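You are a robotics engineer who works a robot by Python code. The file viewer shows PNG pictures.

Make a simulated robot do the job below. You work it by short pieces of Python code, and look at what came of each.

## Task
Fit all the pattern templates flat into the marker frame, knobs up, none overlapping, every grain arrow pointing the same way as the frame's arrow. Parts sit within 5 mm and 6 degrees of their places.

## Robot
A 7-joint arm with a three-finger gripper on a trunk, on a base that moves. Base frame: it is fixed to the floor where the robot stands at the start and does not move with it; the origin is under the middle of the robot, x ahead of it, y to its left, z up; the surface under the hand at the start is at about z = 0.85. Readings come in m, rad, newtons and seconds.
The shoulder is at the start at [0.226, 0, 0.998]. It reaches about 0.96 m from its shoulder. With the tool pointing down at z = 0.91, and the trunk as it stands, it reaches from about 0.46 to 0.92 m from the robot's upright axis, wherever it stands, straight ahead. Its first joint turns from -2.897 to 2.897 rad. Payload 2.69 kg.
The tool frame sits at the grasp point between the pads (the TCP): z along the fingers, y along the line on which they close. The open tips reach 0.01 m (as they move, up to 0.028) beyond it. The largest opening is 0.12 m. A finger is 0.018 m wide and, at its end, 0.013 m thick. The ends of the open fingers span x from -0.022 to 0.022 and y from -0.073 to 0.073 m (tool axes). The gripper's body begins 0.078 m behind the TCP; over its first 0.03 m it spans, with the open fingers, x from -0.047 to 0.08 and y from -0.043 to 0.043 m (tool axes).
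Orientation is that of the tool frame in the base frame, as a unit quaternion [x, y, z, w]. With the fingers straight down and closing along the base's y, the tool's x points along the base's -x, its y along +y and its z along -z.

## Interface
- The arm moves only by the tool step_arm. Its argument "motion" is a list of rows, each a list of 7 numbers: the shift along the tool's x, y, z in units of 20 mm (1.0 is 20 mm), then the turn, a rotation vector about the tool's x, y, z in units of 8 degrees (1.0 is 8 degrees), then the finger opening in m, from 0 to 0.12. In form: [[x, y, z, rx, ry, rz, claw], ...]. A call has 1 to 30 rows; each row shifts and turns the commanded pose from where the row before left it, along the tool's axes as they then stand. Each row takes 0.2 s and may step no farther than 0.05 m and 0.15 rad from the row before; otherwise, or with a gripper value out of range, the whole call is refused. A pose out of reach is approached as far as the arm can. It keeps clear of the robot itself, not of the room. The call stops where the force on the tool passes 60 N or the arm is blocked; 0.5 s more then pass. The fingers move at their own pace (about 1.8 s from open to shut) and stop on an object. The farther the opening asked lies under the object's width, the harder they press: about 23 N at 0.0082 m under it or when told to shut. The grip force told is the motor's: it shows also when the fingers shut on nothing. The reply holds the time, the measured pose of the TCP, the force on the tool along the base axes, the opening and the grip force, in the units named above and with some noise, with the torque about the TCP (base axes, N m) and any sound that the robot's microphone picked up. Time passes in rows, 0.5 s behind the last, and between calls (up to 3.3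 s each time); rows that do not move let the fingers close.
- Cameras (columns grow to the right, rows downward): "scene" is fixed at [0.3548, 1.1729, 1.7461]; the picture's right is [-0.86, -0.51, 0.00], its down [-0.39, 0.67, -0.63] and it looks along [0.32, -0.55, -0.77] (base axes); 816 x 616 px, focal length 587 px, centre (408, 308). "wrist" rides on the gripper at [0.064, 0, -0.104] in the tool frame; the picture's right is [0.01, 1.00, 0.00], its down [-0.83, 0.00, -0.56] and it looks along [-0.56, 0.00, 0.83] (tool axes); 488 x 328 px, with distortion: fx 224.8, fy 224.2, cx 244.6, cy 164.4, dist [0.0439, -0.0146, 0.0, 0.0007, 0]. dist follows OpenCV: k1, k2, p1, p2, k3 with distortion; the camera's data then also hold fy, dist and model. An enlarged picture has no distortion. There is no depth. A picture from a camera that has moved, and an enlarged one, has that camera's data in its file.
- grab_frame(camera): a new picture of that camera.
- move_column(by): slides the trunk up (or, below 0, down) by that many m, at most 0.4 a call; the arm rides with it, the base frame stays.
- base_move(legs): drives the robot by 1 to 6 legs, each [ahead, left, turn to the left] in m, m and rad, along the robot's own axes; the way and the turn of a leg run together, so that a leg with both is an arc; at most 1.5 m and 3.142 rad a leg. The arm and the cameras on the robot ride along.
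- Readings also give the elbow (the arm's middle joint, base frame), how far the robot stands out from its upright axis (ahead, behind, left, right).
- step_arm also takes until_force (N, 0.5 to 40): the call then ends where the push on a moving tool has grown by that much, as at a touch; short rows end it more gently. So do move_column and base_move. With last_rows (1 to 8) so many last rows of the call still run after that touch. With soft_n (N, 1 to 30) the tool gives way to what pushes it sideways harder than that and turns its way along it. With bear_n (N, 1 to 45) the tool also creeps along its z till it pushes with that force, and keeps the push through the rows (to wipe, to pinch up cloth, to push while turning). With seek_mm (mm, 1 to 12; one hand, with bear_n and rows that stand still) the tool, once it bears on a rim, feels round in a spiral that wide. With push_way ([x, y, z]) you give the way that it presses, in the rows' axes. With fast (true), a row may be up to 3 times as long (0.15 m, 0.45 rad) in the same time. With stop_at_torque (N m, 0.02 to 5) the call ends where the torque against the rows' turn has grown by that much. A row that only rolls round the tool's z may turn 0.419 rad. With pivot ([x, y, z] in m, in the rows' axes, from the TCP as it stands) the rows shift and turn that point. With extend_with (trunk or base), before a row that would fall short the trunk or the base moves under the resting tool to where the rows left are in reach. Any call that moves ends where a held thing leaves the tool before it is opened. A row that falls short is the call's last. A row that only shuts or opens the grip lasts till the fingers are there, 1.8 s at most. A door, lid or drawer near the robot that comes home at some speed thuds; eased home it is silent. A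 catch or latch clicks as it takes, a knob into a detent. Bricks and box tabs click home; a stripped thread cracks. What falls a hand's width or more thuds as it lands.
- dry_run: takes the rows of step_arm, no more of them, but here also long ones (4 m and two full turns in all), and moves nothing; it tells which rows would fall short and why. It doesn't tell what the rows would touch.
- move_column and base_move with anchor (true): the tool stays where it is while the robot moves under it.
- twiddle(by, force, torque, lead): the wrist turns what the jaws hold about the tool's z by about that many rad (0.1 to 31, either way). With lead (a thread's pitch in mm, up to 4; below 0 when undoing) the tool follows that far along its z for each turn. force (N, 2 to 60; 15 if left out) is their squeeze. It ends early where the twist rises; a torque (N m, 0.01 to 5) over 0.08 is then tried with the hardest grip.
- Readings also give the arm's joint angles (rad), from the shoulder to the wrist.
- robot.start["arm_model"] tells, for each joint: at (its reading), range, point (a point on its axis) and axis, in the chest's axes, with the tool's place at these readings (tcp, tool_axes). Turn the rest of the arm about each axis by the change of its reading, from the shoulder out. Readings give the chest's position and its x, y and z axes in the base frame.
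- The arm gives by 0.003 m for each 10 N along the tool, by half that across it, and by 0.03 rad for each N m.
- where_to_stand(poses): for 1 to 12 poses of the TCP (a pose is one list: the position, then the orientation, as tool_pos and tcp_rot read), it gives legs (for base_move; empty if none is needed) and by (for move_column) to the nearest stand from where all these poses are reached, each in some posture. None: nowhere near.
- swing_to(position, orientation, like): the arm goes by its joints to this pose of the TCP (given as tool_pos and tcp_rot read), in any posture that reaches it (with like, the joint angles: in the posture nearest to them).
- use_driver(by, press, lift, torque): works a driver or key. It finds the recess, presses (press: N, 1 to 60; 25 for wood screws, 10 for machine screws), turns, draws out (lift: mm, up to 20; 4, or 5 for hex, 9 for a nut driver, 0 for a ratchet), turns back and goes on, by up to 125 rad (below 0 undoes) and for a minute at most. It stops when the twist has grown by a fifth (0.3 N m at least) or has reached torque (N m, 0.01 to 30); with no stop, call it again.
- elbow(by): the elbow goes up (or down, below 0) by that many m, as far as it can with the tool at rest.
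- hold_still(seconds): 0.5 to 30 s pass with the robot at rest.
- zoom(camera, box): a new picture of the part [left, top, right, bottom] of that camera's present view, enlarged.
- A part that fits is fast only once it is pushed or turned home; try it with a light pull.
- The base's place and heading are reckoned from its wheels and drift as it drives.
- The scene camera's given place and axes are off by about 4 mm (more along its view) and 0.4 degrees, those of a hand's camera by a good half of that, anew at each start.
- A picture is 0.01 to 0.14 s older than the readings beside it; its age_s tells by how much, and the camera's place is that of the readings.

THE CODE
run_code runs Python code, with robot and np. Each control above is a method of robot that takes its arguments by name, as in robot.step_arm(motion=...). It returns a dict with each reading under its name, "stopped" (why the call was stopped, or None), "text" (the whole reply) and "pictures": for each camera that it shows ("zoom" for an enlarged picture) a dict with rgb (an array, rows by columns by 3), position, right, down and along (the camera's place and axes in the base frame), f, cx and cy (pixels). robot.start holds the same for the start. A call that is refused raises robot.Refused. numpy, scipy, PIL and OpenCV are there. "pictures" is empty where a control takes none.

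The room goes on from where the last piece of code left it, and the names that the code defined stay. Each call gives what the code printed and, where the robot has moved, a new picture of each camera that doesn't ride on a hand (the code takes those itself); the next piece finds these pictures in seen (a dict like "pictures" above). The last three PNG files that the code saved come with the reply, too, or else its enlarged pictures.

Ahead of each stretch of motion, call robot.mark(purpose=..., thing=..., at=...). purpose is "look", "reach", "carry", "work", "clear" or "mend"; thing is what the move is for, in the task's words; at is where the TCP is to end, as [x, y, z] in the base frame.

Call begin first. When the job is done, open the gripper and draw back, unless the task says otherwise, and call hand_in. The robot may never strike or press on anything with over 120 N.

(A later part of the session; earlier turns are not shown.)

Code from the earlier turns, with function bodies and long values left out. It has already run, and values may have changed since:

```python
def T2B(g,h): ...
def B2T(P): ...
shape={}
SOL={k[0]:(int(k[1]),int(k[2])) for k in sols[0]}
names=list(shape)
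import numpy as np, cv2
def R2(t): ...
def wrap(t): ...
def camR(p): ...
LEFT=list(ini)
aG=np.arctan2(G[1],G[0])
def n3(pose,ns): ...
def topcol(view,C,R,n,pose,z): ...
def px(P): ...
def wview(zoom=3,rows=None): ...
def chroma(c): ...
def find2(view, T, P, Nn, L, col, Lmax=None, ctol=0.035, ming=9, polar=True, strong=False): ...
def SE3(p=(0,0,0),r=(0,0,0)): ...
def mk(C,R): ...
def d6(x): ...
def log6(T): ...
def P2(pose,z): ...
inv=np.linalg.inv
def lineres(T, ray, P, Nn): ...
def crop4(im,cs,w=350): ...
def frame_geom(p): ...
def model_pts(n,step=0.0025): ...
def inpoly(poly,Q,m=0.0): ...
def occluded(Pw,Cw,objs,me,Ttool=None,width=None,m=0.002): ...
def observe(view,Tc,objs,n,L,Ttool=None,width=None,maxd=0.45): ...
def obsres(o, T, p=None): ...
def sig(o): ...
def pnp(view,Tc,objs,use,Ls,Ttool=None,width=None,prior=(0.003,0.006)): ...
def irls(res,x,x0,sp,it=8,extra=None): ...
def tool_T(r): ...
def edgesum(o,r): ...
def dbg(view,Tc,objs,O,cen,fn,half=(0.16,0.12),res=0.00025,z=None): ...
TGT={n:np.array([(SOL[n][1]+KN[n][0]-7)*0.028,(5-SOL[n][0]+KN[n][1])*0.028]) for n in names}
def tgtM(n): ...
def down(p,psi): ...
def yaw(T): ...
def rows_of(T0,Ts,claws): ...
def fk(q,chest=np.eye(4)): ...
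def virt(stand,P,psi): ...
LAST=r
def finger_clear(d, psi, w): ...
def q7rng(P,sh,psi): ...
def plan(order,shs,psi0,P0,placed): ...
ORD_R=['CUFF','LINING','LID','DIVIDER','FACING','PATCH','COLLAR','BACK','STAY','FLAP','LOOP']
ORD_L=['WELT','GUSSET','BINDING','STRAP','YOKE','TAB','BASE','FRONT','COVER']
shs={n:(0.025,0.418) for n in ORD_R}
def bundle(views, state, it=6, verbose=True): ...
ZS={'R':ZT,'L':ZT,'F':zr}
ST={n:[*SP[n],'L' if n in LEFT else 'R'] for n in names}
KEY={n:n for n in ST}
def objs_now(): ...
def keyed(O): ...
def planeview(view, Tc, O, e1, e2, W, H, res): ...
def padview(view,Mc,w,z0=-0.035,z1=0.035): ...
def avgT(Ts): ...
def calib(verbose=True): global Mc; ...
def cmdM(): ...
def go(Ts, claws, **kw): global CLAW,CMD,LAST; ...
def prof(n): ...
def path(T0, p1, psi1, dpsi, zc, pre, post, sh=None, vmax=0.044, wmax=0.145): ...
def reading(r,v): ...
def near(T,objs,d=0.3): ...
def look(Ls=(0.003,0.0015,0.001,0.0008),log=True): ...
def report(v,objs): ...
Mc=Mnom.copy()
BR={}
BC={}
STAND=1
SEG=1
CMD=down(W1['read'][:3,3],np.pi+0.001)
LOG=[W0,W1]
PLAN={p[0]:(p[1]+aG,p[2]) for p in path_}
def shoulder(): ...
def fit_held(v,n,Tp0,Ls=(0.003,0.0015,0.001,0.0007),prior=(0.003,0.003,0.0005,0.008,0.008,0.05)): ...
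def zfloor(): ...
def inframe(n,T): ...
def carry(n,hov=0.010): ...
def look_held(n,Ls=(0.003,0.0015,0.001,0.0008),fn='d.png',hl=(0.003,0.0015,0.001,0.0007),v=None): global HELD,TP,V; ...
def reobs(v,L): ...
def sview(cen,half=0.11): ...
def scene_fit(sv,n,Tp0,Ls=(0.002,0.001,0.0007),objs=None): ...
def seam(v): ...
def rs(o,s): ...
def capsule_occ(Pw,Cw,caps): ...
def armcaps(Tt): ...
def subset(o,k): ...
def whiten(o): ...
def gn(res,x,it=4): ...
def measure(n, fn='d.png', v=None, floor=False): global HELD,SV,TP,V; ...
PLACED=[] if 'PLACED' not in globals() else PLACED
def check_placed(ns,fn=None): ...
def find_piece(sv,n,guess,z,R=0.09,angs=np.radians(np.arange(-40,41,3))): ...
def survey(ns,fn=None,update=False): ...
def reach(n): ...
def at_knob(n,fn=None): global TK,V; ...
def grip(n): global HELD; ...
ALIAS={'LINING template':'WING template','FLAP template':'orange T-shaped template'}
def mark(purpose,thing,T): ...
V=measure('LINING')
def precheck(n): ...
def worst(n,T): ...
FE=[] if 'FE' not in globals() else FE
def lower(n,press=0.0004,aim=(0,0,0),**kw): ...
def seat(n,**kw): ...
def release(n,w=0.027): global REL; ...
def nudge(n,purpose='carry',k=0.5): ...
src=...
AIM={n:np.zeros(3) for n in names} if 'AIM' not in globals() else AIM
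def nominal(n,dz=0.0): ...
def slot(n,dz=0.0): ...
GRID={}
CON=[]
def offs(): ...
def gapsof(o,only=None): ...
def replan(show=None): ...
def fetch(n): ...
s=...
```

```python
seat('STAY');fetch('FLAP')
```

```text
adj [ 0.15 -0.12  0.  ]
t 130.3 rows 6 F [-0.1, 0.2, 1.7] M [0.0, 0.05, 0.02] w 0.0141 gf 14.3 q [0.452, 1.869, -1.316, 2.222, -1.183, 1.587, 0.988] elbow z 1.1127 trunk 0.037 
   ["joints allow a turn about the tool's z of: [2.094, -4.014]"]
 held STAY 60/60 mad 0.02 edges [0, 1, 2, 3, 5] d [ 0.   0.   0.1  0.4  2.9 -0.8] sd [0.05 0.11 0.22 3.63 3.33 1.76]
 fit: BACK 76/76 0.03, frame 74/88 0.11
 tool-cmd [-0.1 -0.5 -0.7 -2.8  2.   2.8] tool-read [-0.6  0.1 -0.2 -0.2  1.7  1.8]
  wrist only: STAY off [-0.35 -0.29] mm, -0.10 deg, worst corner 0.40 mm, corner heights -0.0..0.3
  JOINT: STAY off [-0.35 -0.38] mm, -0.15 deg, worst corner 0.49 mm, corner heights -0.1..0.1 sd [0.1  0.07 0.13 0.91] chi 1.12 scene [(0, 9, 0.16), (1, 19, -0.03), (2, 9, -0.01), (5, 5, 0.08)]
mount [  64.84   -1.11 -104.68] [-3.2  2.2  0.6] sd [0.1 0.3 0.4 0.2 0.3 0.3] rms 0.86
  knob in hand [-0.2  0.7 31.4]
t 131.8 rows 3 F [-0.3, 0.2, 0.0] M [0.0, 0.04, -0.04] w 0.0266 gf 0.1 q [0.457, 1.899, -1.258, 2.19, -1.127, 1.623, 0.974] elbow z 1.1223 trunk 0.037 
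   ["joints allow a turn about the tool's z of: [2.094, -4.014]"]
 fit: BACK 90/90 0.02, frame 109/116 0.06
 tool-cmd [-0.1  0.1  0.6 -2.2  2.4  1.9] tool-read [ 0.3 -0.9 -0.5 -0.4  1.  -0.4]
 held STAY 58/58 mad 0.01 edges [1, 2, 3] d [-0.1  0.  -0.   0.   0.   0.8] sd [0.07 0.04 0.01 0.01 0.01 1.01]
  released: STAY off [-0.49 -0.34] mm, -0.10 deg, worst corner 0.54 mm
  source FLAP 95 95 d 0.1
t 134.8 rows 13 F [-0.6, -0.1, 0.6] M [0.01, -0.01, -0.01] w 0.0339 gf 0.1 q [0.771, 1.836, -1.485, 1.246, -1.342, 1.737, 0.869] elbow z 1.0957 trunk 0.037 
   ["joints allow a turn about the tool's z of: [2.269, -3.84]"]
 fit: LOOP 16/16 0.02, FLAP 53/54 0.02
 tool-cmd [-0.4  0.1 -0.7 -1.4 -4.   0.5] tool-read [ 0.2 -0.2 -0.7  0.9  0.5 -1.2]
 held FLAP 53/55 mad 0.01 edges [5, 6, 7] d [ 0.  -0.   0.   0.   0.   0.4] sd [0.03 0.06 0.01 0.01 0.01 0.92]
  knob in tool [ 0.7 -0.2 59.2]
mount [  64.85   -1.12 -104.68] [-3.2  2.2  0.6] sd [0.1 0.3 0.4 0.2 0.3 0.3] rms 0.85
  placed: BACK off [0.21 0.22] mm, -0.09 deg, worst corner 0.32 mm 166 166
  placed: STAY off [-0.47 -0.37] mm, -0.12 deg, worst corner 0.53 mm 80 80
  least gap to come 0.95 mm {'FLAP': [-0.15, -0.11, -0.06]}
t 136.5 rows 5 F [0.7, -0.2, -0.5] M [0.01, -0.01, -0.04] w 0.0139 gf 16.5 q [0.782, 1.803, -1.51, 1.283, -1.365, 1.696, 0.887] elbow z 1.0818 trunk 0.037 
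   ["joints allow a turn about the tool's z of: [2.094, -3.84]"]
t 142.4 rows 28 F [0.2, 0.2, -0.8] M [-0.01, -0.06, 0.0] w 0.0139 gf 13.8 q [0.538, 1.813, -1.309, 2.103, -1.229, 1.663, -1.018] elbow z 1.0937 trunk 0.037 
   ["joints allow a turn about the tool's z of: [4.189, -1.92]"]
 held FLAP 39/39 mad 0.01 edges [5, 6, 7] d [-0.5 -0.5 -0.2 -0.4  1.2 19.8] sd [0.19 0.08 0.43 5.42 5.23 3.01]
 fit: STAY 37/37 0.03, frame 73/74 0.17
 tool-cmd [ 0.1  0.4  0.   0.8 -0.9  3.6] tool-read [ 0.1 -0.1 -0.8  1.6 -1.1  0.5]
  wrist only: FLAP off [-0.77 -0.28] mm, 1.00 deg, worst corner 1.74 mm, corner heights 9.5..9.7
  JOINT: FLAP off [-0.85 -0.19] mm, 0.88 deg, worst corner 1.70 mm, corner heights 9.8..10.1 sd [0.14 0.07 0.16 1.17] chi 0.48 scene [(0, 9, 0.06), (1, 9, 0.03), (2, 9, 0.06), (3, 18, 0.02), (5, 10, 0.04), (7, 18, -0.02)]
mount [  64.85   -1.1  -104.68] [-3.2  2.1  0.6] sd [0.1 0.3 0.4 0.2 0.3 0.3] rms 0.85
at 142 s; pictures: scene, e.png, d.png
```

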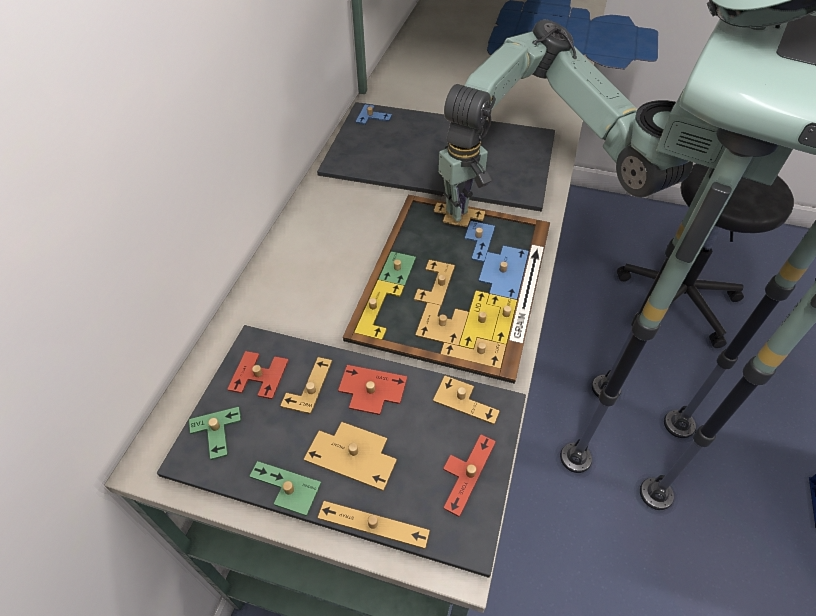

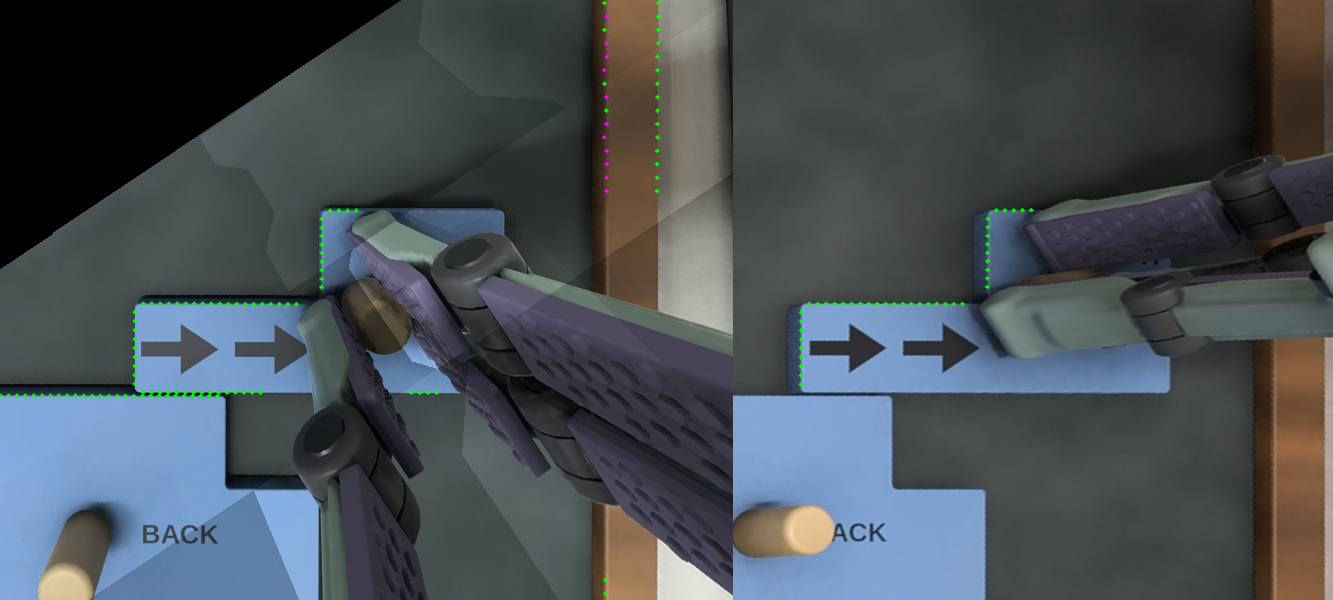

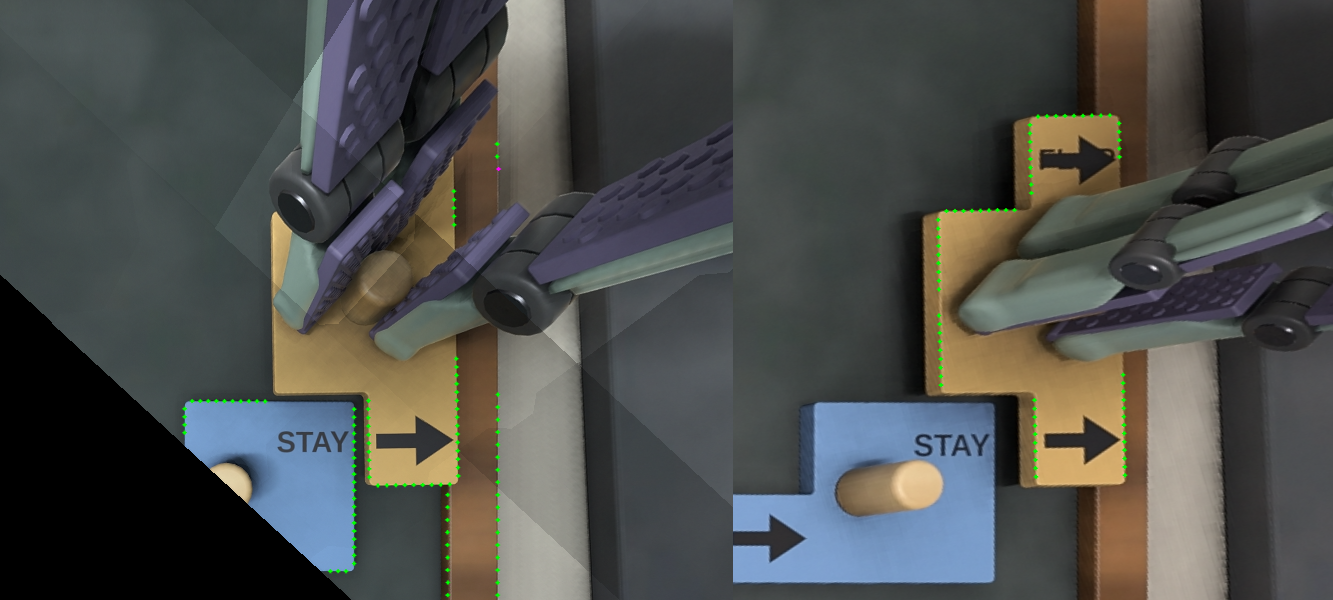

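```python
ALIAS.pop('FLAP template')
seat('FLAP')
src=r'''
def drive(dxy,thing,Ls=(0.006,0.003,0.0015,0.001,0.0008)):
    global LAST,CMD,STAND,SEG,V
    c0=np.array(LAST['chest position']);hd=np.arctan2(LAST['chest axes'][0][1],LAST['chest axes'][0][0])
    d=R2(-hd)@np.array(dxy)
    robot.mark(purpose='reach',thing=thing,at=(np.array(LAST['tool_pos'])+[*dxy,0]).round(3).tolist())
    r=robot.base_move(legs=[[float(d[0]),float(d[1]),0.0]]);print(r['text'])
    hd1=np.arctan2(r['chest axes'][0][1],r['chest axes'][0][0]);c1=np.array(r['chest position']);c1[2]=c0[2]
    CMD=SE3(c1)@SE3(r=[0,0,hd1-hd])@SE3(-c0)@CMD;LAST=r
    BR[STAND+1]=BR[STAND].copy();BC[SEG+1]=BC[SEG].copy();STAND+=1;SEG+=1
    if r['stopped']: raise SystemExit
    v=wview();v.update(r=r,read=reading(r,v),stand=STAND,seg=SEG,cmd=CMD.copy(),w=r['gripper_width'],objs=dict(KEY));V=v
    return v
def register(v,Ls=(0.004,0.003,0.0015,0.001,0.0008),Tg=None,fn='d.png'):
    objs=objs_now();Tg=inv(BR[STAND])@v['read']@Mc if Tg is None else Tg
    v['T'],O=pnp(v,Tg,objs,near(Tg,objs),Ls,Tg@inv(Mc),v['w'],prior=(0.005,0.004));v['O']=keyed(O);report(v,objs)
    dbg(v,v['T'],objs,v['O'],(v['T']@inv(Mc))[:2,3],fn,half=(0.16,0.13),res=0.0003,z=ZS['P'])
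def adopt(v):
    # level tie of the new stand to the map: shift and heading from this view, tilt as before
    Tt=v['T']@inv(Mc)
    for Bd,k,T in ((BR,STAND,v['read']),(BC,SEG,v['cmd'])):
        P=Bd[k]@Tt;dy=wrap(yaw(T)-yaw(P));Bd[k]=SE3(T[:3,3])@SE3(r=[0,0,dy])@SE3(-P[:3,3])@Bd[k]
    LOG.append(v);calib()
'''
open('lib18.py','w').write(src);exec(src)
s=open('lib5.py').read().replace("        for v in LOG:\n            Tt=v['T']@Mi","        for s in sgs[1:]: out.append((bc[s][2,:2]-bc[sgs[0]][2,:2])/0.0005);out.append([(wrap(yaw(bc[s])-yaw(br[s]))-wrap(yaw(bc[sgs[0]])-yaw(br[sgs[0]])))/0.001])\n        for v in LOG:\n            Tt=v['T']@Mi");open('lib5.py','w').write(s)
exec(s.split("def cmdM")[0])
print(B2T(shoulder()))
dxy=T2B(0.06,0.463)-shoulder();print(dxy)
v=drive(dxy,'LOOP template');register(v)
```

```text
adj [0.15 0.1  0.  ]
t 143.8 rows 6 F [0.3, 0.5, -0.1] M [-0.03, 0.0, 0.03] w 0.0139 gf 13.2 q [0.543, 1.805, -1.328, 2.115, -1.246, 1.649, -1.0] elbow z 1.09 trunk 0.037 
   ["joints allow a turn about the tool's z of: [4.014, -2.094]"]
 held FLAP 39/39 mad 0.01 edges [5, 6, 7] d [ 0.  -0.1 -0.1  0.4  1.7  1. ] sd [0.14 0.08 0.27 5.33 4.79 2.93]
 fit: STAY 46/46 0.07, frame 76/82 0.15
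 tool-cmd [-0.3  0.  -0.6 -1.9  0.5  1.1] tool-read [ 0.1 -0.1  0.3 -0.6  1.4 -1.4]
  wrist only: FLAP off [0.41 0.15] mm, 0.11 deg, worst corner 0.51 mm, corner heights -0.1..0.0
  JOINT: FLAP off [0.36 0.08] mm, 0.15 deg, worst corner 0.51 mm, corner heights 0.1..0.3 sd [0.12 0.07 0.14 1.15] chi 1.03 scene [(0, 9, -0.05), (1, 9, -0.02), (2, 9, 0.07), (3, 18, 0.05), (5, 10, -0.02), (7, 17, 0.1)]
mount [  64.85   -1.11 -104.69] [-3.2  2.1  0.6] sd [0.1 0.3 0.4 0.2 0.3 0.3] rms 0.85
  knob in hand [ 0.7  0.7 31.5]
t 145.3 rows 3 F [-0.3, -0.3, -0.3] M [-0.02, -0.03, -0.01] w 0.027 gf 0.0 q [0.541, 1.836, -1.278, 2.084, -1.196, 1.686, -1.009] elbow z 1.0998 trunk 0.037 
   ["joints allow a turn about the tool's z of: [4.014, -2.094]"]
 fit: STAY 47/47 0.02, PATCH 7/7 0.05, frame 104/109 0.10
 tool-cmd [-0.4 -0.1  0.5 -2.5 -1.9  2.2] tool-read [-0.3  0.5  0.7 -2.  -0.4 -0.4]
 held FLAP 49/49 mad 0.02 edges [5, 6, 7] d [ 0.1  0.1 -0.   0.   0.  -2.4] sd [0.04 0.06 0.01 0.01 0.01 0.97]
  released: FLAP off [0.43 0.2 ] mm, 0.02 deg, worst corner 0.44 mm
[0.03664123 0.42483645]
[ 0.04268092 -0.01343232]
time_s: 146.5
tool_pos: [0.7944, 0.2701, 0.9215]
tcp_rot: [0.26, 0.966, 0.001, 0.001]
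wrist_force: [0.7, 0.2, 0.6]
moment: [-0.02, -0.02, -0.03]
gripper_width: 0.027
grasp_force: 0.0
joint angles: [0.541, 1.836, -1.276, 2.084, -1.196, 1.686, -1.009]
elbow: [0.7719, -0.088, 1.1057]
trunk travel left (down, up): [-0.576, 0.037]
robot x, y, heading: [0.2318, 0.0574, 0.002]
stands out: [0.627, 0.306, 0.306, 0.306]
chest position: [0.3604, 0.0601, 0.9984]
chest axes: [[1.0, 0.0016, -0.0004], [-0.0016, 1.0, 0.0001], [0.0004, -0.0001, 1.0]]
 fit: FLAP 72/72 0.05, frame 101/108 0.08
 tool-cmd [ 1.3 -0.3  0.  -0.3 -4.2  2.6] tool-read [ 1.  -0.6 -1.6 -0.5 -3.1 -0.8]
at 146 s; pictures: scene, e.png, d.png
```

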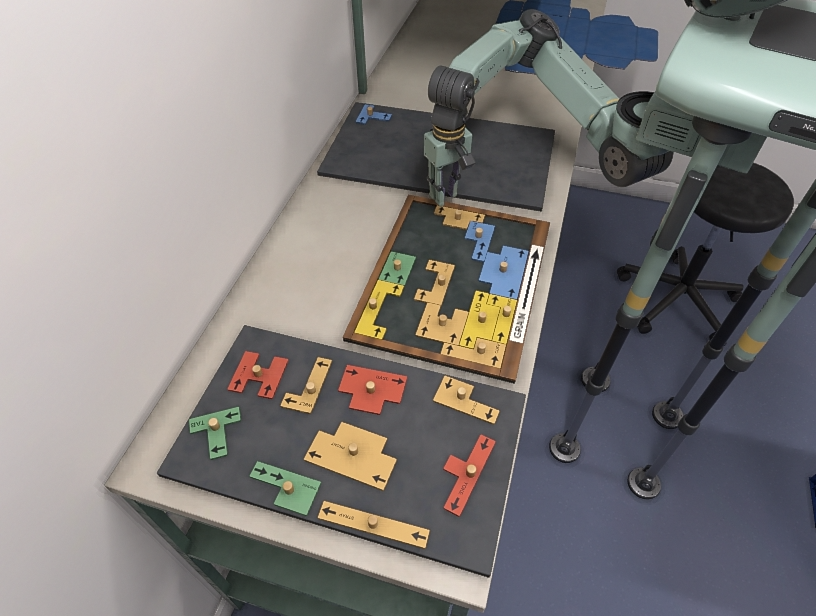

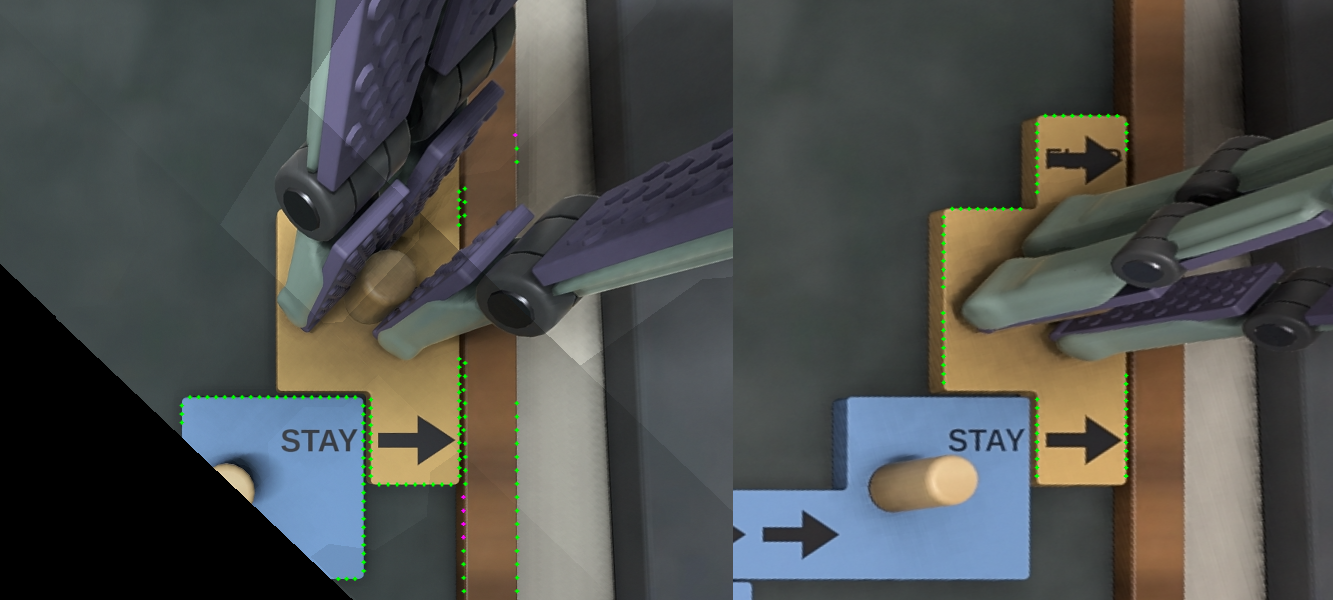

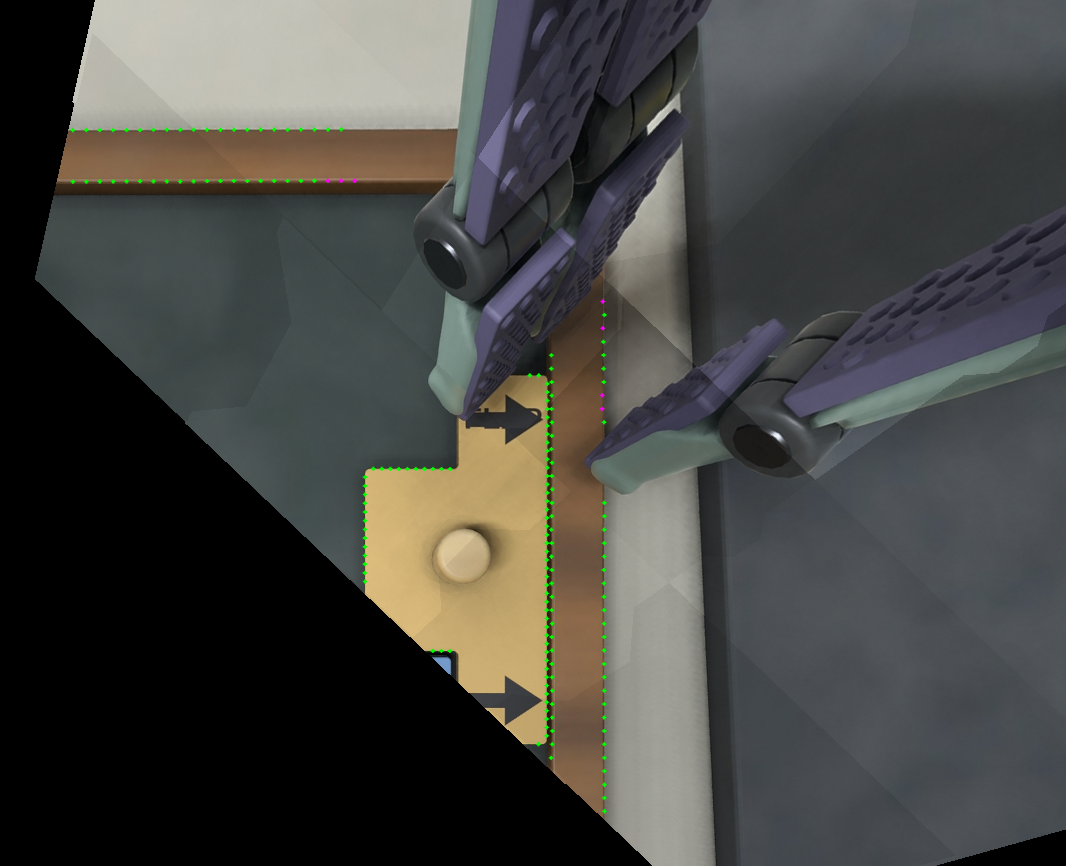

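```python
adopt(V)
fetch('LOOP')
```

```text
mount [  64.85   -1.11 -104.67] [-3.3  2.2  0.7] sd [0.1 0.3 0.4 0.2 0.3 0.3] rms 0.85
  source LOOP 112 112 d 0.0
t 149.4 rows 12 F [0.8, 1.0, 0.6] M [0.01, -0.04, 0.02] w 0.0341 gf 0.0 q [0.415, 1.792, -1.489, 0.757, -1.473, 1.791, -1.796] elbow z 1.0802 trunk 0.037 
   ["joints allow a turn about the tool's z of: [4.712, -1.222]"]
 fit: LOOP 64/64 0.01
 tool-cmd [-1.4 -2.5 -0.6  2.5  2.1  7.1] tool-read [-0.6  0.8  2.4 -0.6  0.9  1.3]
 held LOOP 64/64 mad 0.01 edges [1, 2, 3, 5, 6] d [-0.   0.   0.   0.  -0.   0.2] sd [0.04 0.05 0.01 0.01 0.01 1.16]
  knob in tool [ 1.3  2.7 59.1]
mount [  64.84   -1.1  -104.67] [-3.3  2.2  0.7] sd [0.1 0.3 0.4 0.2 0.3 0.3] rms 0.89
  placed: STAY off [-0.48 -0.39] mm, -0.13 deg, worst corner 0.54 mm 80 80
  placed: FLAP off [0.54 0.2 ] mm, -0.12 deg, worst corner 0.65 mm 96 96
  least gap to come 0.95 mm {'LOOP': [0.1, -0.19, -0.05]}
t 151.5 rows 5 F [0.3, -0.2, 0.2] M [-0.04, 0.01, -0.02] w 0.0139 gf 13.7 q [0.436, 1.756, -1.499, 0.812, -1.484, 1.751, -1.768] elbow z 1.0673 trunk 0.037 
   ["joints allow a turn about the tool's z of: [4.712, -1.222]"]
t 155.8 rows 20 F [-0.1, -0.3, 0.1] M [0.03, 0.02, -0.02] w 0.0139 gf 13.7 q [0.372, 1.918, -1.21, 2.402, -1.077, 1.545, -0.038] elbow z 1.1313 trunk 0.037 
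   ["joints allow a turn about the tool's z of: [3.142, -3.142]"]
 held LOOP 56/56 mad 0.03 edges [0, 1, 2, 3, 5, 6] d [  0.8   0.2  -0.1   0.6  -3.1 -10. ] sd [0.12 0.06 0.19 3.81 3.01 2.27]
 fit: COLLAR 6/6 0.05, STAY 45/45 0.07, BACK 60/60 0.06, frame 64/64 0.05
 tool-cmd [ 0.2  1.   0.2  1.  -1.3 -2.9] tool-read [-0.2  1.1  0.9  1.3  0.9 -0.8]
  wrist only: LOOP off [0.37 1.05] mm, -0.40 deg, worst corner 1.34 mm, corner heights 9.5..9.8
  JOINT: LOOP off [0.21 1.08] mm, -0.20 deg, worst corner 1.23 mm, corner heights 9.3..10.1 sd [0.13 0.06 0.16 1.08] chi 0.42 scene [(1, 20, 0.19), (2, 9, 0.03), (3, 11, -0.19), (6, 17, 0.01), (7, 9, -0.05)]
mount [  64.84   -1.11 -104.68] [-3.2  2.2  0.6] sd [0.1 0.3 0.4 0.2 0.3 0.3] rms 0.87
at 156 s; pictures: scene, d.png
```

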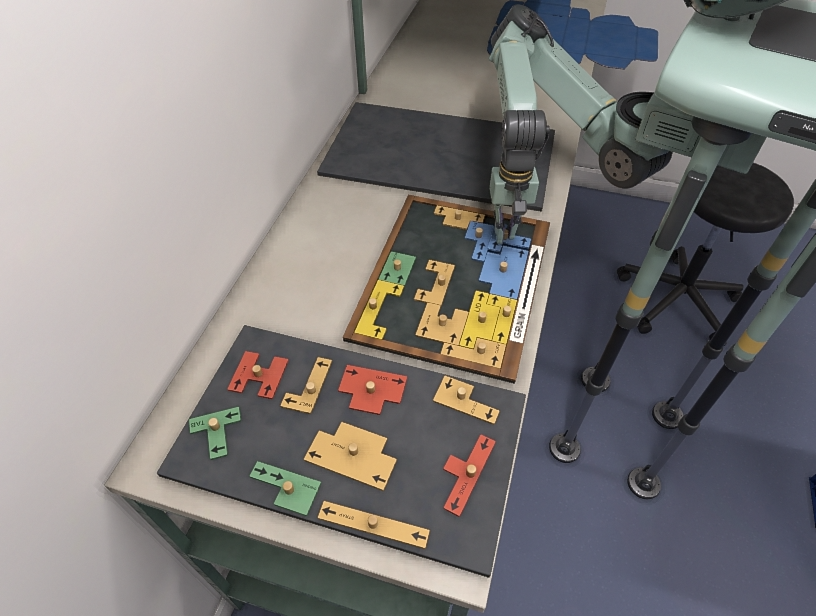

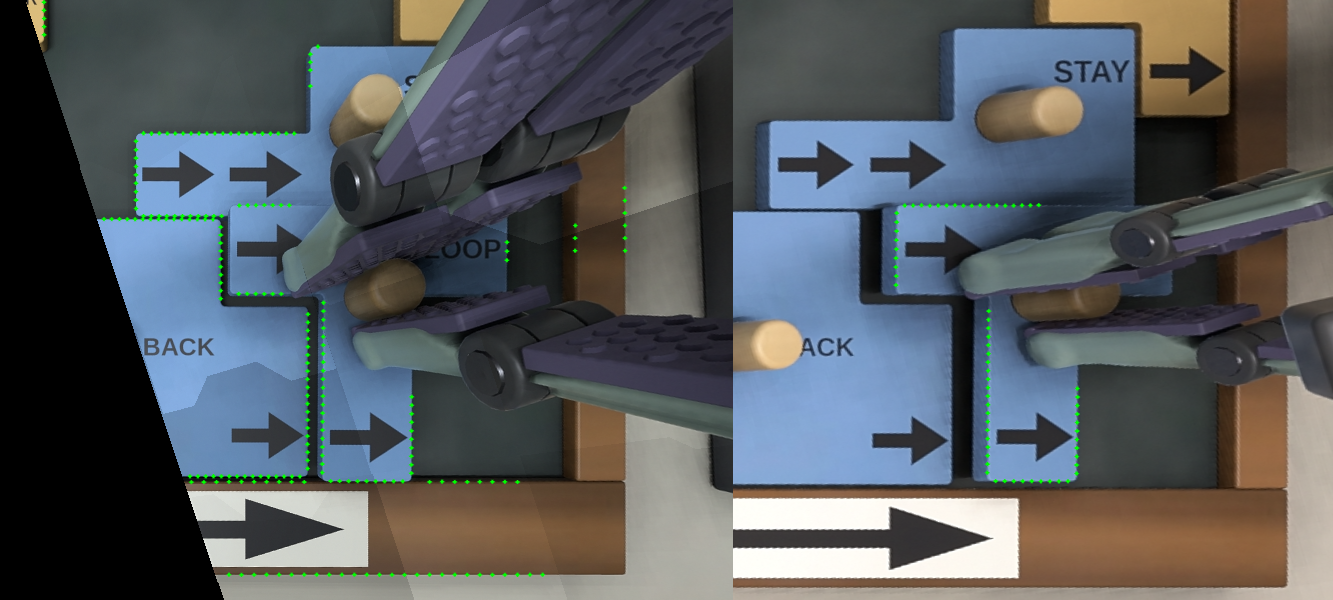

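```python
seat('LOOP')
```

```text
adj [0.13 0.1  0.  ]
t 157.3 rows 6 F [0.4, 0.2, 2.0] M [-0.04, 0.0, 0.0] w 0.0139 gf 14.1 q [0.367, 1.911, -1.236, 2.416, -1.1, 1.527, -0.03] elbow z 1.1299 trunk 0.037 
   ["joints allow a turn about the tool's z of: [3.142, -3.142]"]
 held LOOP 55/55 mad 0.03 edges [0, 1, 2, 3, 5, 6] d [ 0.1 -0.   0.1 -2.9  4.  -2.8] sd [0.11 0.06 0.16 3.71 2.94 2.16]
 fit: STAY 49/49 0.06, BACK 67/67 0.03, frame 67/70 0.07
 tool-cmd [ 0.5  0.8 -0.3  0.8 -0.2  1.6] tool-read [-0.9 -0.5  0.2  0.1 -0.5 -0.3]
  wrist only: LOOP off [-0.55  0.23] mm, -0.36 deg, worst corner 0.90 mm, corner heights -0.1..0.1
  JOINT: LOOP off [-0.64  0.27] mm, -0.22 deg, worst corner 0.85 mm, corner heights -0.1..0.2 sd [0.11 0.05 0.14 1.11] chi 0.42 scene [(1, 6, -0.1), (2, 9, 0.03), (3, 11, -0.14), (6, 16, -0.01), (7, 7, -0.07)]
mount [  64.84   -1.1  -104.68] [-3.3  2.2  0.6] sd [0.1 0.3 0.4 0.2 0.3 0.3] rms 0.86
  nudge [ 0.64 -0.27  0.  ] 0.17
t 157.9 rows 2 F [0.1, -0.9, 2.0] M [-0.02, 0.0, -0.01] w 0.0139 gf 13.7 q [0.367, 1.911, -1.236, 2.416, -1.1, 1.527, -0.03] elbow z 1.1299 trunk 0.037 
   ["joints allow a turn about the tool's z of: [3.142, -3.142]"]
 held LOOP 56/56 mad 0.03 edges [0, 1, 2, 3, 5, 6] d [ 0.  -0.1  0.  -3.6  1.7 -3.9] sd [0.11 0.06 0.16 3.7  2.94 2.18]
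 fit: STAY 49/49 0.05, BACK 66/66 0.03, frame 65/69 0.06
 tool-cmd [1.  1.3 0.  1.2 0.1 4.3] tool-read [-0.8 -0.3  0.4  0.6 -0.1 -0.5]
  wrist only: LOOP off [-0.52  0.17] mm, -0.40 deg, worst corner 0.91 mm, corner heights -0.3..-0.0
  JOINT: LOOP off [-0.63  0.21] mm, -0.28 deg, worst corner 0.89 mm, corner heights -0.2..0.1 sd [0.11 0.05 0.14 1.09] chi 0.50 scene [(1, 4, -0.1), (2, 9, 0.03), (3, 11, -0.07), (6, 17, -0.0), (7, 5, -0.05)]
still off
Traceback (most recent call last):
  File "code57", line 2, in <module>
    seat('LOOP')
    ~~~~^^^^^^^^
SystemExit
at 158 s; pictures: scene, e.png
```

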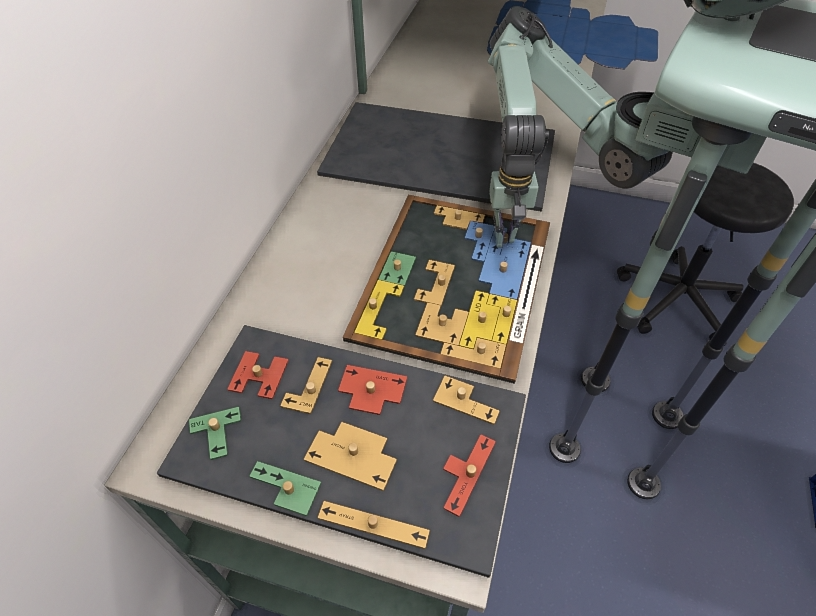

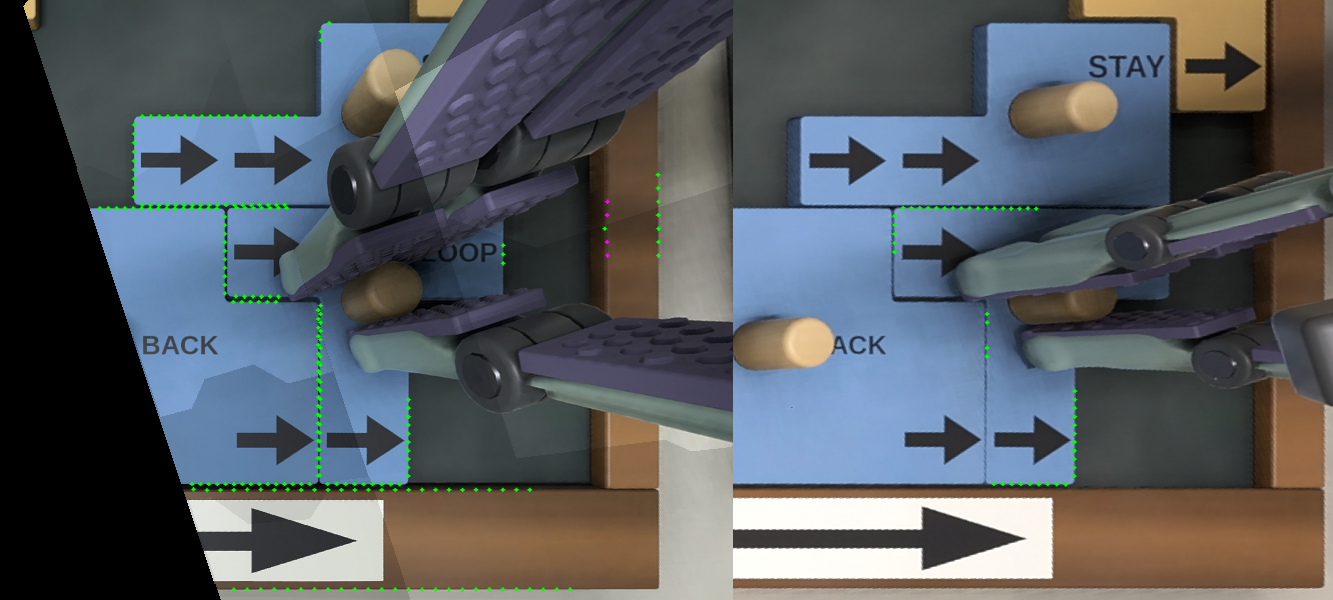

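```python
src=r'''
def replan(show=None,trial=None):
    o=offs()
    if trial: e=inv(nominal(trial[0]))@trial[1];o[trial[0]]=np.array([e[0,3],e[1,3],yaw(e)])
    free=[n for n in names if n not in o];sel=lambda n,m:n in free or m in free
    if not free: return 9.0
    def g(x): return gapsof({**o,**{n:x[3*i:3*i+3]*[1e-3,1e-3,2e-2] for i,n in enumerate(free)}},sel)*1e3
    x0=np.zeros(3*len(free));g0=g(x0);J=np.stack([g(e)-g0 for e in np.eye(len(x0))],1)
    from scipy.optimize import minimize
    def cost(x): e=np.exp(-4*(g0+J@x-1.4));return e.sum()+2*x@x,-4*J.T@e+4*x
    x=minimize(cost,x0,jac=True,method='BFGS').x
    if not trial:
        for i,n in enumerate(free): AIM[n]=x[3*i:3*i+3]*[1e-3,1e-3,2e-2]
    print('  least gap to come %.2f mm'%(g0+J@x).min(),'' if trial else {n:(AIM[n]*[1e3,1e3,57.3]).round(2).tolist() for n in (show or free)})
    return (g0+J@x).min()
def seat(n,up=0.028,**kw):
    r=lower(n,press=0.0005,**kw)
    if r['stopped']: raise SystemExit
    measure(n,'e.png',floor=True);FE.append((V,V['cmd'],SEG));V['cmd']=None;calib()
    e,h=worst(n,TP)
    if h>0.0012 or e>0.002: print('not seated well');raise SystemExit
    if replan(trial=(n,TP))<0.7: print('leaves little room');raise SystemExit
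    release(n,up=up)
'''
open('lib19.py','w').write(src);exec(src)
s=open('lib16.py').read().replace("def release(n,w=0.027):","def release(n,w=0.027,up=0.028):").replace("SE3([0,0,0.028])@T0]","SE3([0,0,0.028])@T0]+[SE3([0,0,z])@T0 for z in ([up-0.008,up] if up>0.04 else [])]").replace("[0]>0.001:","[0]>0.0015:");open('lib16.py','w').write(s);exec(s)
replan(trial=('LOOP',TP))
release('LOOP',up=0.06)
shs.update({n:(-0.47,0.435) for n in ORD_L})
c_,pL=plan(ORD_L,shs,float(wrap(yaw(cmdM())-aG-np.pi)+np.pi),np.array([-0.66,0.66]),ORD_R)
for p in pL: print(p[0],np.degrees([p[1],p[2],p[1]+p[2]]).round(),np.round(p[3:],3));PLAN[p[0]]=(p[1]+aG,p[2])
_=survey(LEFT)
check_placed(ORD_R,'s.png');replan()
```

```text
least gap to come 0.95 mm 
  knob in hand [-0.6  0.7 31.3]
t 159.7 rows 5 F [-0.6, -0.6, 0.3] M [0.0, 0.0, 0.01] w 0.0273 gf 0.1 q [0.382, 1.96, -1.084, 2.328, -0.96, 1.623, -0.065] elbow z 1.1498 trunk 0.037 
   ["joints allow a turn about the tool's z of: [3.142, -3.142]"]
 fit: COLLAR 5/5 0.01, STAY 52/52 0.08, BACK 72/72 0.05, frame 87/88 0.05
 tool-cmd [-0.3  0.9  1.   0.5  3.1  4.1] tool-read [-1.1  0.5  0.3  0.4  2.1 -0.7]
 held LOOP 74/74 mad 0.04 edges [1, 2, 3, 5, 6] d [-0.1 -0.  -0.  -0.   0.   1.8] sd [0.04 0.04 0.01 0.01 0.01 1.23]
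  released: LOOP off [-0.7  0.2] mm, -0.17 deg, worst corner 0.87 mm
WELT [170. -92.  78.] [0.062 0.035 1.219]
GUSSET [65. -4. 61.] [0.075 0.032 1.323]
BINDING [ 60.  91. 151.] [0.073 0.015 1.824]
STRAP [160. -91.  69.] [0.074 0.009 0.955]
YOKE [ 260. -168.   92.] [0.099 0.011 1.769]
TAB [ 135. -124.   11.] [0.202 0.033 1.699]
BASE [ 70.  86. 156.] [0.076 0.035 1.597]
FRONT [235. -85. 150.] [0.165 0.054 1.696]
COVER [ 150. -173.  -23.] [1.    0.014 1.924]
TAB 91/91 d 0.0 mm 0.0 deg; GUSSET 153/153 d 0.0 mm -0.0 deg; WELT 117/117 d 0.0 mm 0.0 deg; BINDING 123/123 d 0.0 mm 0.0 deg; FRONT 136/136 d 0.0 mm 0.0 deg; BASE 113/113 d 0.0 mm -0.0 deg; STRAP 134/134 d 0.0 mm -0.0 deg; YOKE 89/89 d 0.0 mm 0.0 deg; COVER 104/104 d 0.0 mm 0.0 deg
  placed: CUFF off [-0.28  0.02] mm, 0.13 deg, worst corner 0.43 mm 123 123
  placed: LINING off [-0.21 -0.2 ] mm, -0.15 deg, worst corner 0.30 mm 123 123
  placed: LID off [ 0.23 -0.15] mm, -0.14 deg, worst corner 0.32 mm 92 92
  placed: DIVIDER off [-0.43  0.  ] mm, -0.26 deg, worst corner 0.62 mm 94 94
  placed: FACING off [ 0.03 -0.17] mm, -0.25 deg, worst corner 0.47 mm 160 160
  placed: PATCH off [-0.29 -0.96] mm, -0.06 deg, worst corner 1.00 mm 72 72
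  placed: COLLAR off [-0.39 -0.01] mm, 0.15 deg, worst corner 0.50 mm 99 99
  placed: BACK off [0.19 0.2 ] mm, -0.08 deg, worst corner 0.30 mm 152 166
  placed: STAY off [-0.46 -0.38] mm, -0.12 deg, worst corner 0.51 mm 80 80
  placed: FLAP off [0.56 0.21] mm, -0.12 deg, worst corner 0.68 mm 96 96
  placed: LOOP off [-0.78  0.19] mm, -0.34 deg, worst corner 1.11 mm 76 98
  least gap to come 0.95 mm {'TAB': [-0.06, -0.47, 0.3], 'GUSSET': [-0.25, -0.11, -0.27], 'WELT': [-0.16, 0.04, -0.06], 'BINDING': [-0.41, -0.61, -0.28], 'FRONT': [-0.01, -0.06, 0.14], 'BASE': [-0.36, -0.29, 0.04], 'STRAP': [-0.35, -0.26, 0.05], 'YOKE': [-0.16, -0.12, 0.15], 'COVER': [-0.32, -0.06, -0.04]}
at 160 s; pictures: scene, s.png
```

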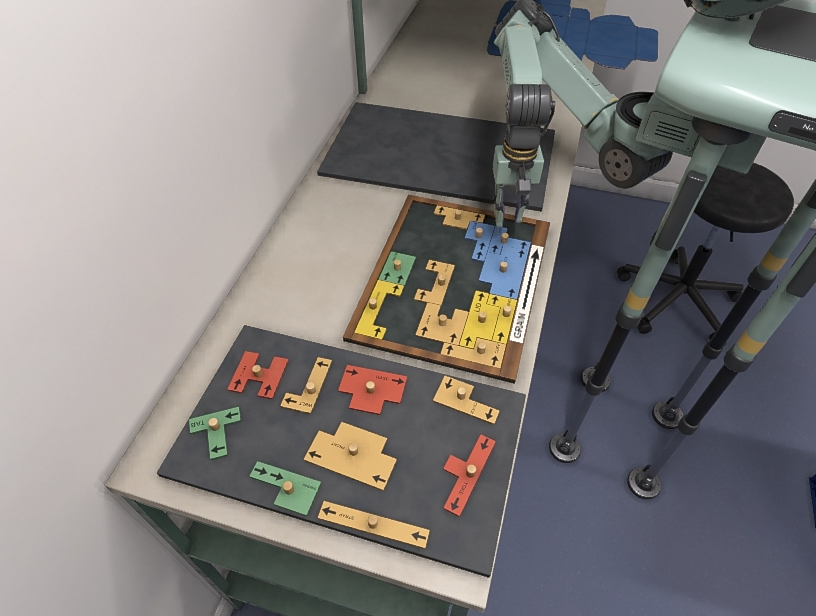

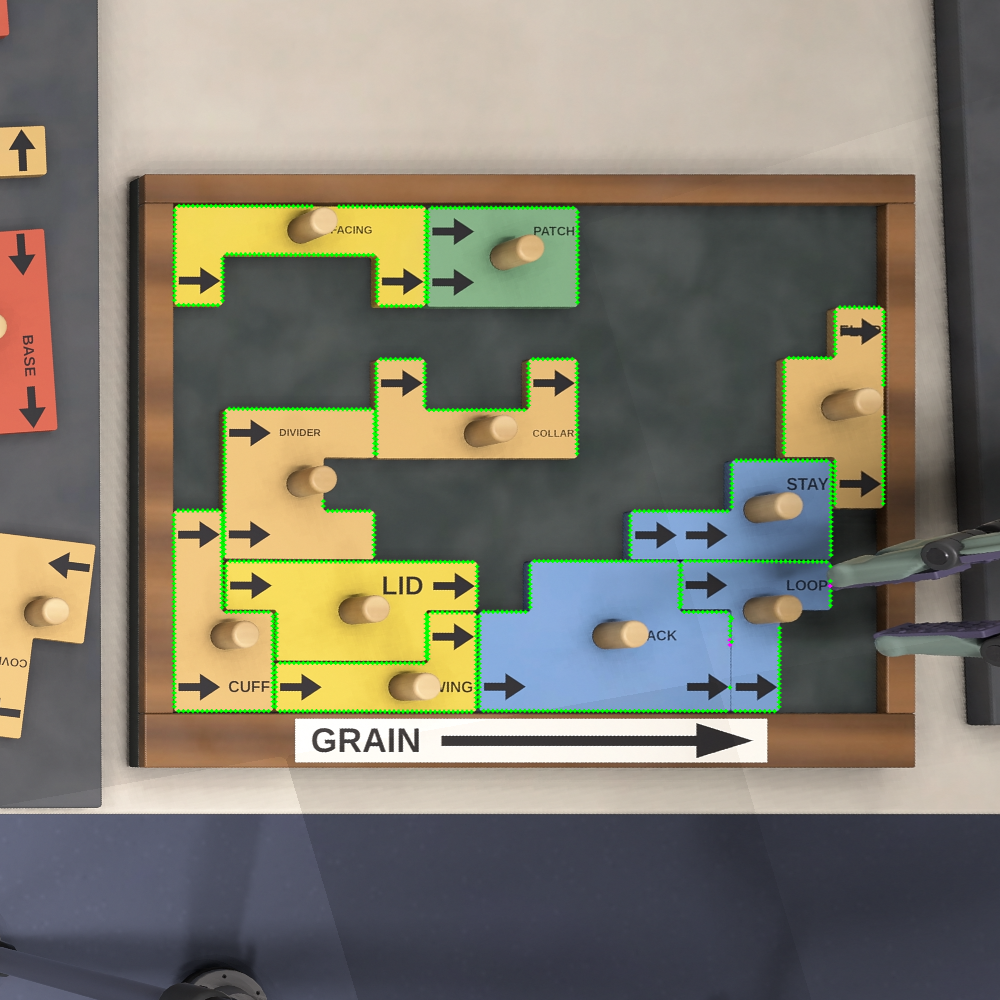

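```python
dxy=T2B(-0.47,0.435)-shoulder();print(dxy)
v=drive(dxy,'pattern templates on the left board');register(v,Ls=(0.01,0.006,0.003,0.0015,0.001,0.0008))
```

```text
[-0.15545895  0.50651753]
time_s: 164.2
tool_pos: [0.4745, 0.804, 0.9537]
tcp_rot: [0.486, 0.874, 0.0, 0.0]
wrist_force: [0.1, -0.7, 0.1]
moment: [0.02, 0.0, -0.01]
gripper_width: 0.0273
grasp_force: 0.1
joint angles: [0.382, 1.96, -1.086, 2.328, -0.962, 1.623, -0.065]
elbow: [0.6145, 0.4744, 1.1512]
trunk travel left (down, up): [-0.575, 0.038]
robot x, y, heading: [0.0757, 0.5649, -0.0]
stands out: [0.619, 0.306, 0.317, 0.306]
chest position: [0.2021, 0.5667, 0.998]
chest axes: [[1.0, 0.0005, -0.0001], [-0.0005, 1.0, 0.0001], [0.0001, -0.0001, 1.0]]
 fit: FRONT 119/119 0.03, YOKE 86/86 0.02, COVER 44/44 0.05, frame 16/20 0.07
 tool-cmd [-6.   0.   1.4  0.3  0.1  7. ] tool-read [-6.8 -0.1 -0.3  0.1 -0.   2.8]
at 164 s; pictures: scene, d.png
```

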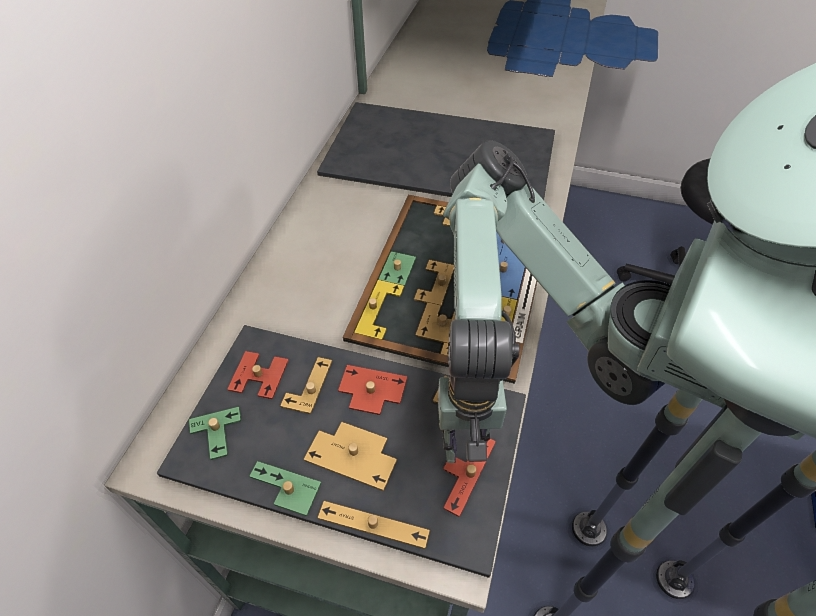

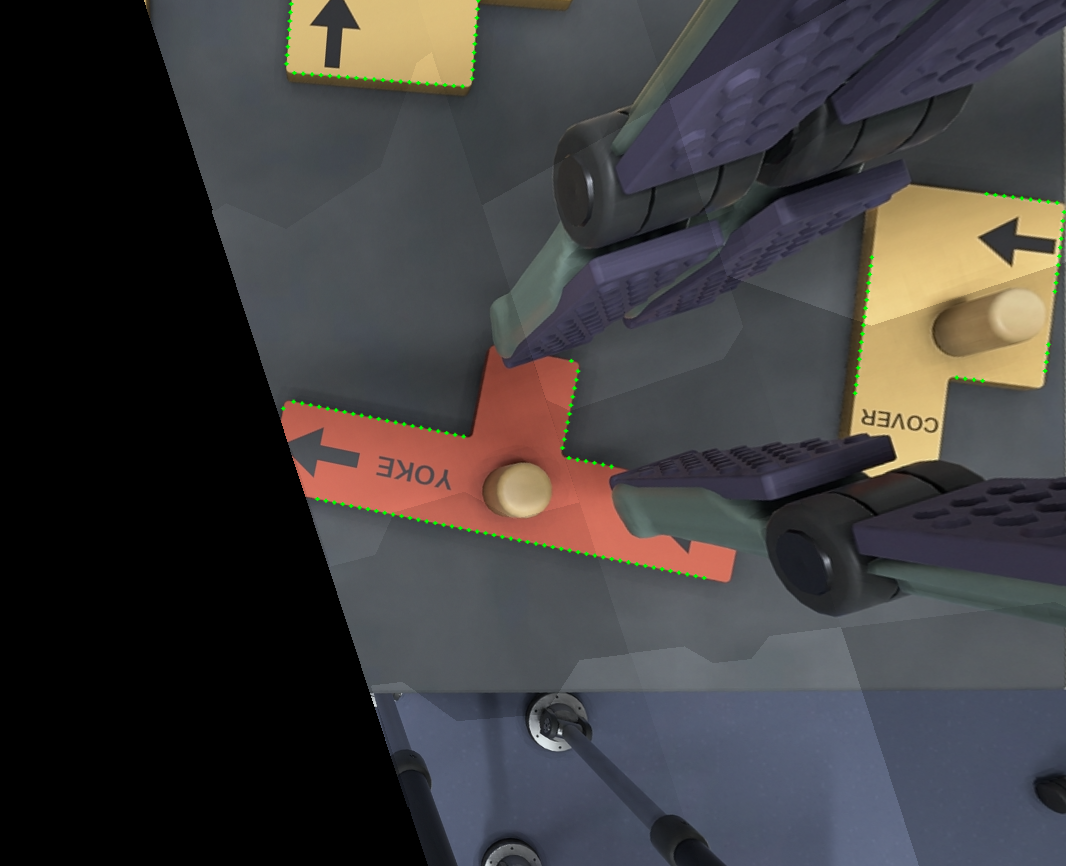

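```python
adopt(V);print(B2T(shoulder()))
s=open('lib7.py').read().replace("hov=0.010","hov=0.009");open('lib7.py','w').write(s)
exec(s.split("def look_held")[0].split("def inframe")[0].replace("def slot","def slot_old")+"def inframe"+s.split("def look_held")[0].split("def inframe")[1])
print(slot('WELT')[:3,3]-nominal('WELT')[:3,3])
fetch('WELT')
```

```text
mount [  64.84   -1.09 -104.68] [-3.2  2.1  0.6] sd [0.1 0.3 0.4 0.2 0.3 0.3] rms 0.89
[-0.46413707  0.43567595]
[6.25259711e-06 1.62319575e-04 0.00000000e+00]
  source WELT 117 117 d 0.0
t 166.5 rows 9 F [0.3, -0.4, 0.9] M [0.02, 0.01, 0.01] w 0.034 gf 0.1 q [0.365, 1.874, -1.436, 1.628, -1.255, 1.681, -0.339] elbow z 1.11 trunk 0.038 
   ["joints allow a turn about the tool's z of: [3.316, -2.618]"]
 fit: GUSSET 106/106 0.04, WELT 85/85 0.03, FRONT 58/58 0.05, BASE 66/66 0.03, COVER 37/37 0.05, FACING 14/14 0.06, frame 5/17 0.40
 tool-cmd [-1.7 -0.1  0.3  4.   2.3  4.5] tool-read [-0.8  0.8  0.5  3.4 -0.3 -1.8]
 held WELT 85/85 mad 0.03 edges [0, 1, 2, 3, 4] d [ 0.   0.   0.  -0.   0.  -0.3] sd [0.03 0.06 0.01 0.01 0.01 0.85]
  knob in tool [ 1.5  0.4 58.2]
mount [  64.84   -1.09 -104.69] [-3.2  2.1  0.5] sd [0.1 0.3 0.4 0.2 0.3 0.3] rms 0.87
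  placed: FLAP not well seen None
  placed: LOOP not well seen None
  least gap to come 0.95 mm {'WELT': [-0.16, 0.04, -0.06]}
t 168.3 rows 5 F [0.2, -0.3, -0.1] M [0.05, 0.0, 0.03] w 0.0138 gf 15.4 q [0.367, 1.845, -1.47, 1.658, -1.288, 1.644, -0.325] elbow z 1.0986 trunk 0.038 
   ["joints allow a turn about the tool's z of: [3.316, -2.618]"]
t 172.4 rows 19 F [0.1, 0.5, -1.0] M [0.0, -0.01, -0.02] w 0.0138 gf 15.3 q [0.965, 1.901, -1.34, 2.142, -1.169, 1.581, 1.187] elbow z 1.1196 trunk 0.038 
   ["joints allow a turn about the tool's z of: [1.92, -4.189]"]
 held WELT 55/55 mad 0.01 edges [0, 1, 3, 4, 5] d [  0.1  -0.2  -0.7  -0.2   0.6 -13.2] sd [0.04 0.05 0.17 2.99 5.19 1.  ]
 fit: FRONT 13/13 0.11, BASE 97/97 0.02, COLLAR 72/72 0.06, LID 14/14 0.02, FACING 31/31 0.05, CUFF 24/24 0.05, BACK 16/16 0.05, DIVIDER 30/30 0.06, frame 44/44 0.10
 tool-cmd [-0.1 -0.4 -0.  -2.4 -2.7  0.1] tool-read [-0.  -1.5 -1.1 -1.1 -0.5 -1.6]
  wrist only: WELT off [-0.22 -0.41] mm, -0.77 deg, worst corner 1.15 mm, corner heights 8.2..8.6
  JOINT: WELT off [-0.29 -0.48] mm, -0.75 deg, worst corner 1.20 mm, corner heights 7.8..8.5 sd [0.07 0.06 0.12 0.35] chi 0.35 scene [(0, 32, 0.06), (2, 17, -0.21), (5, 10, -0.0)]
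mount [  64.82   -1.11 -104.67] [-3.2  2.2  0.6] sd [0.1 0.3 0.4 0.2 0.2 0.3] rms 0.87
at 172 s; pictures: scene, d.png
```

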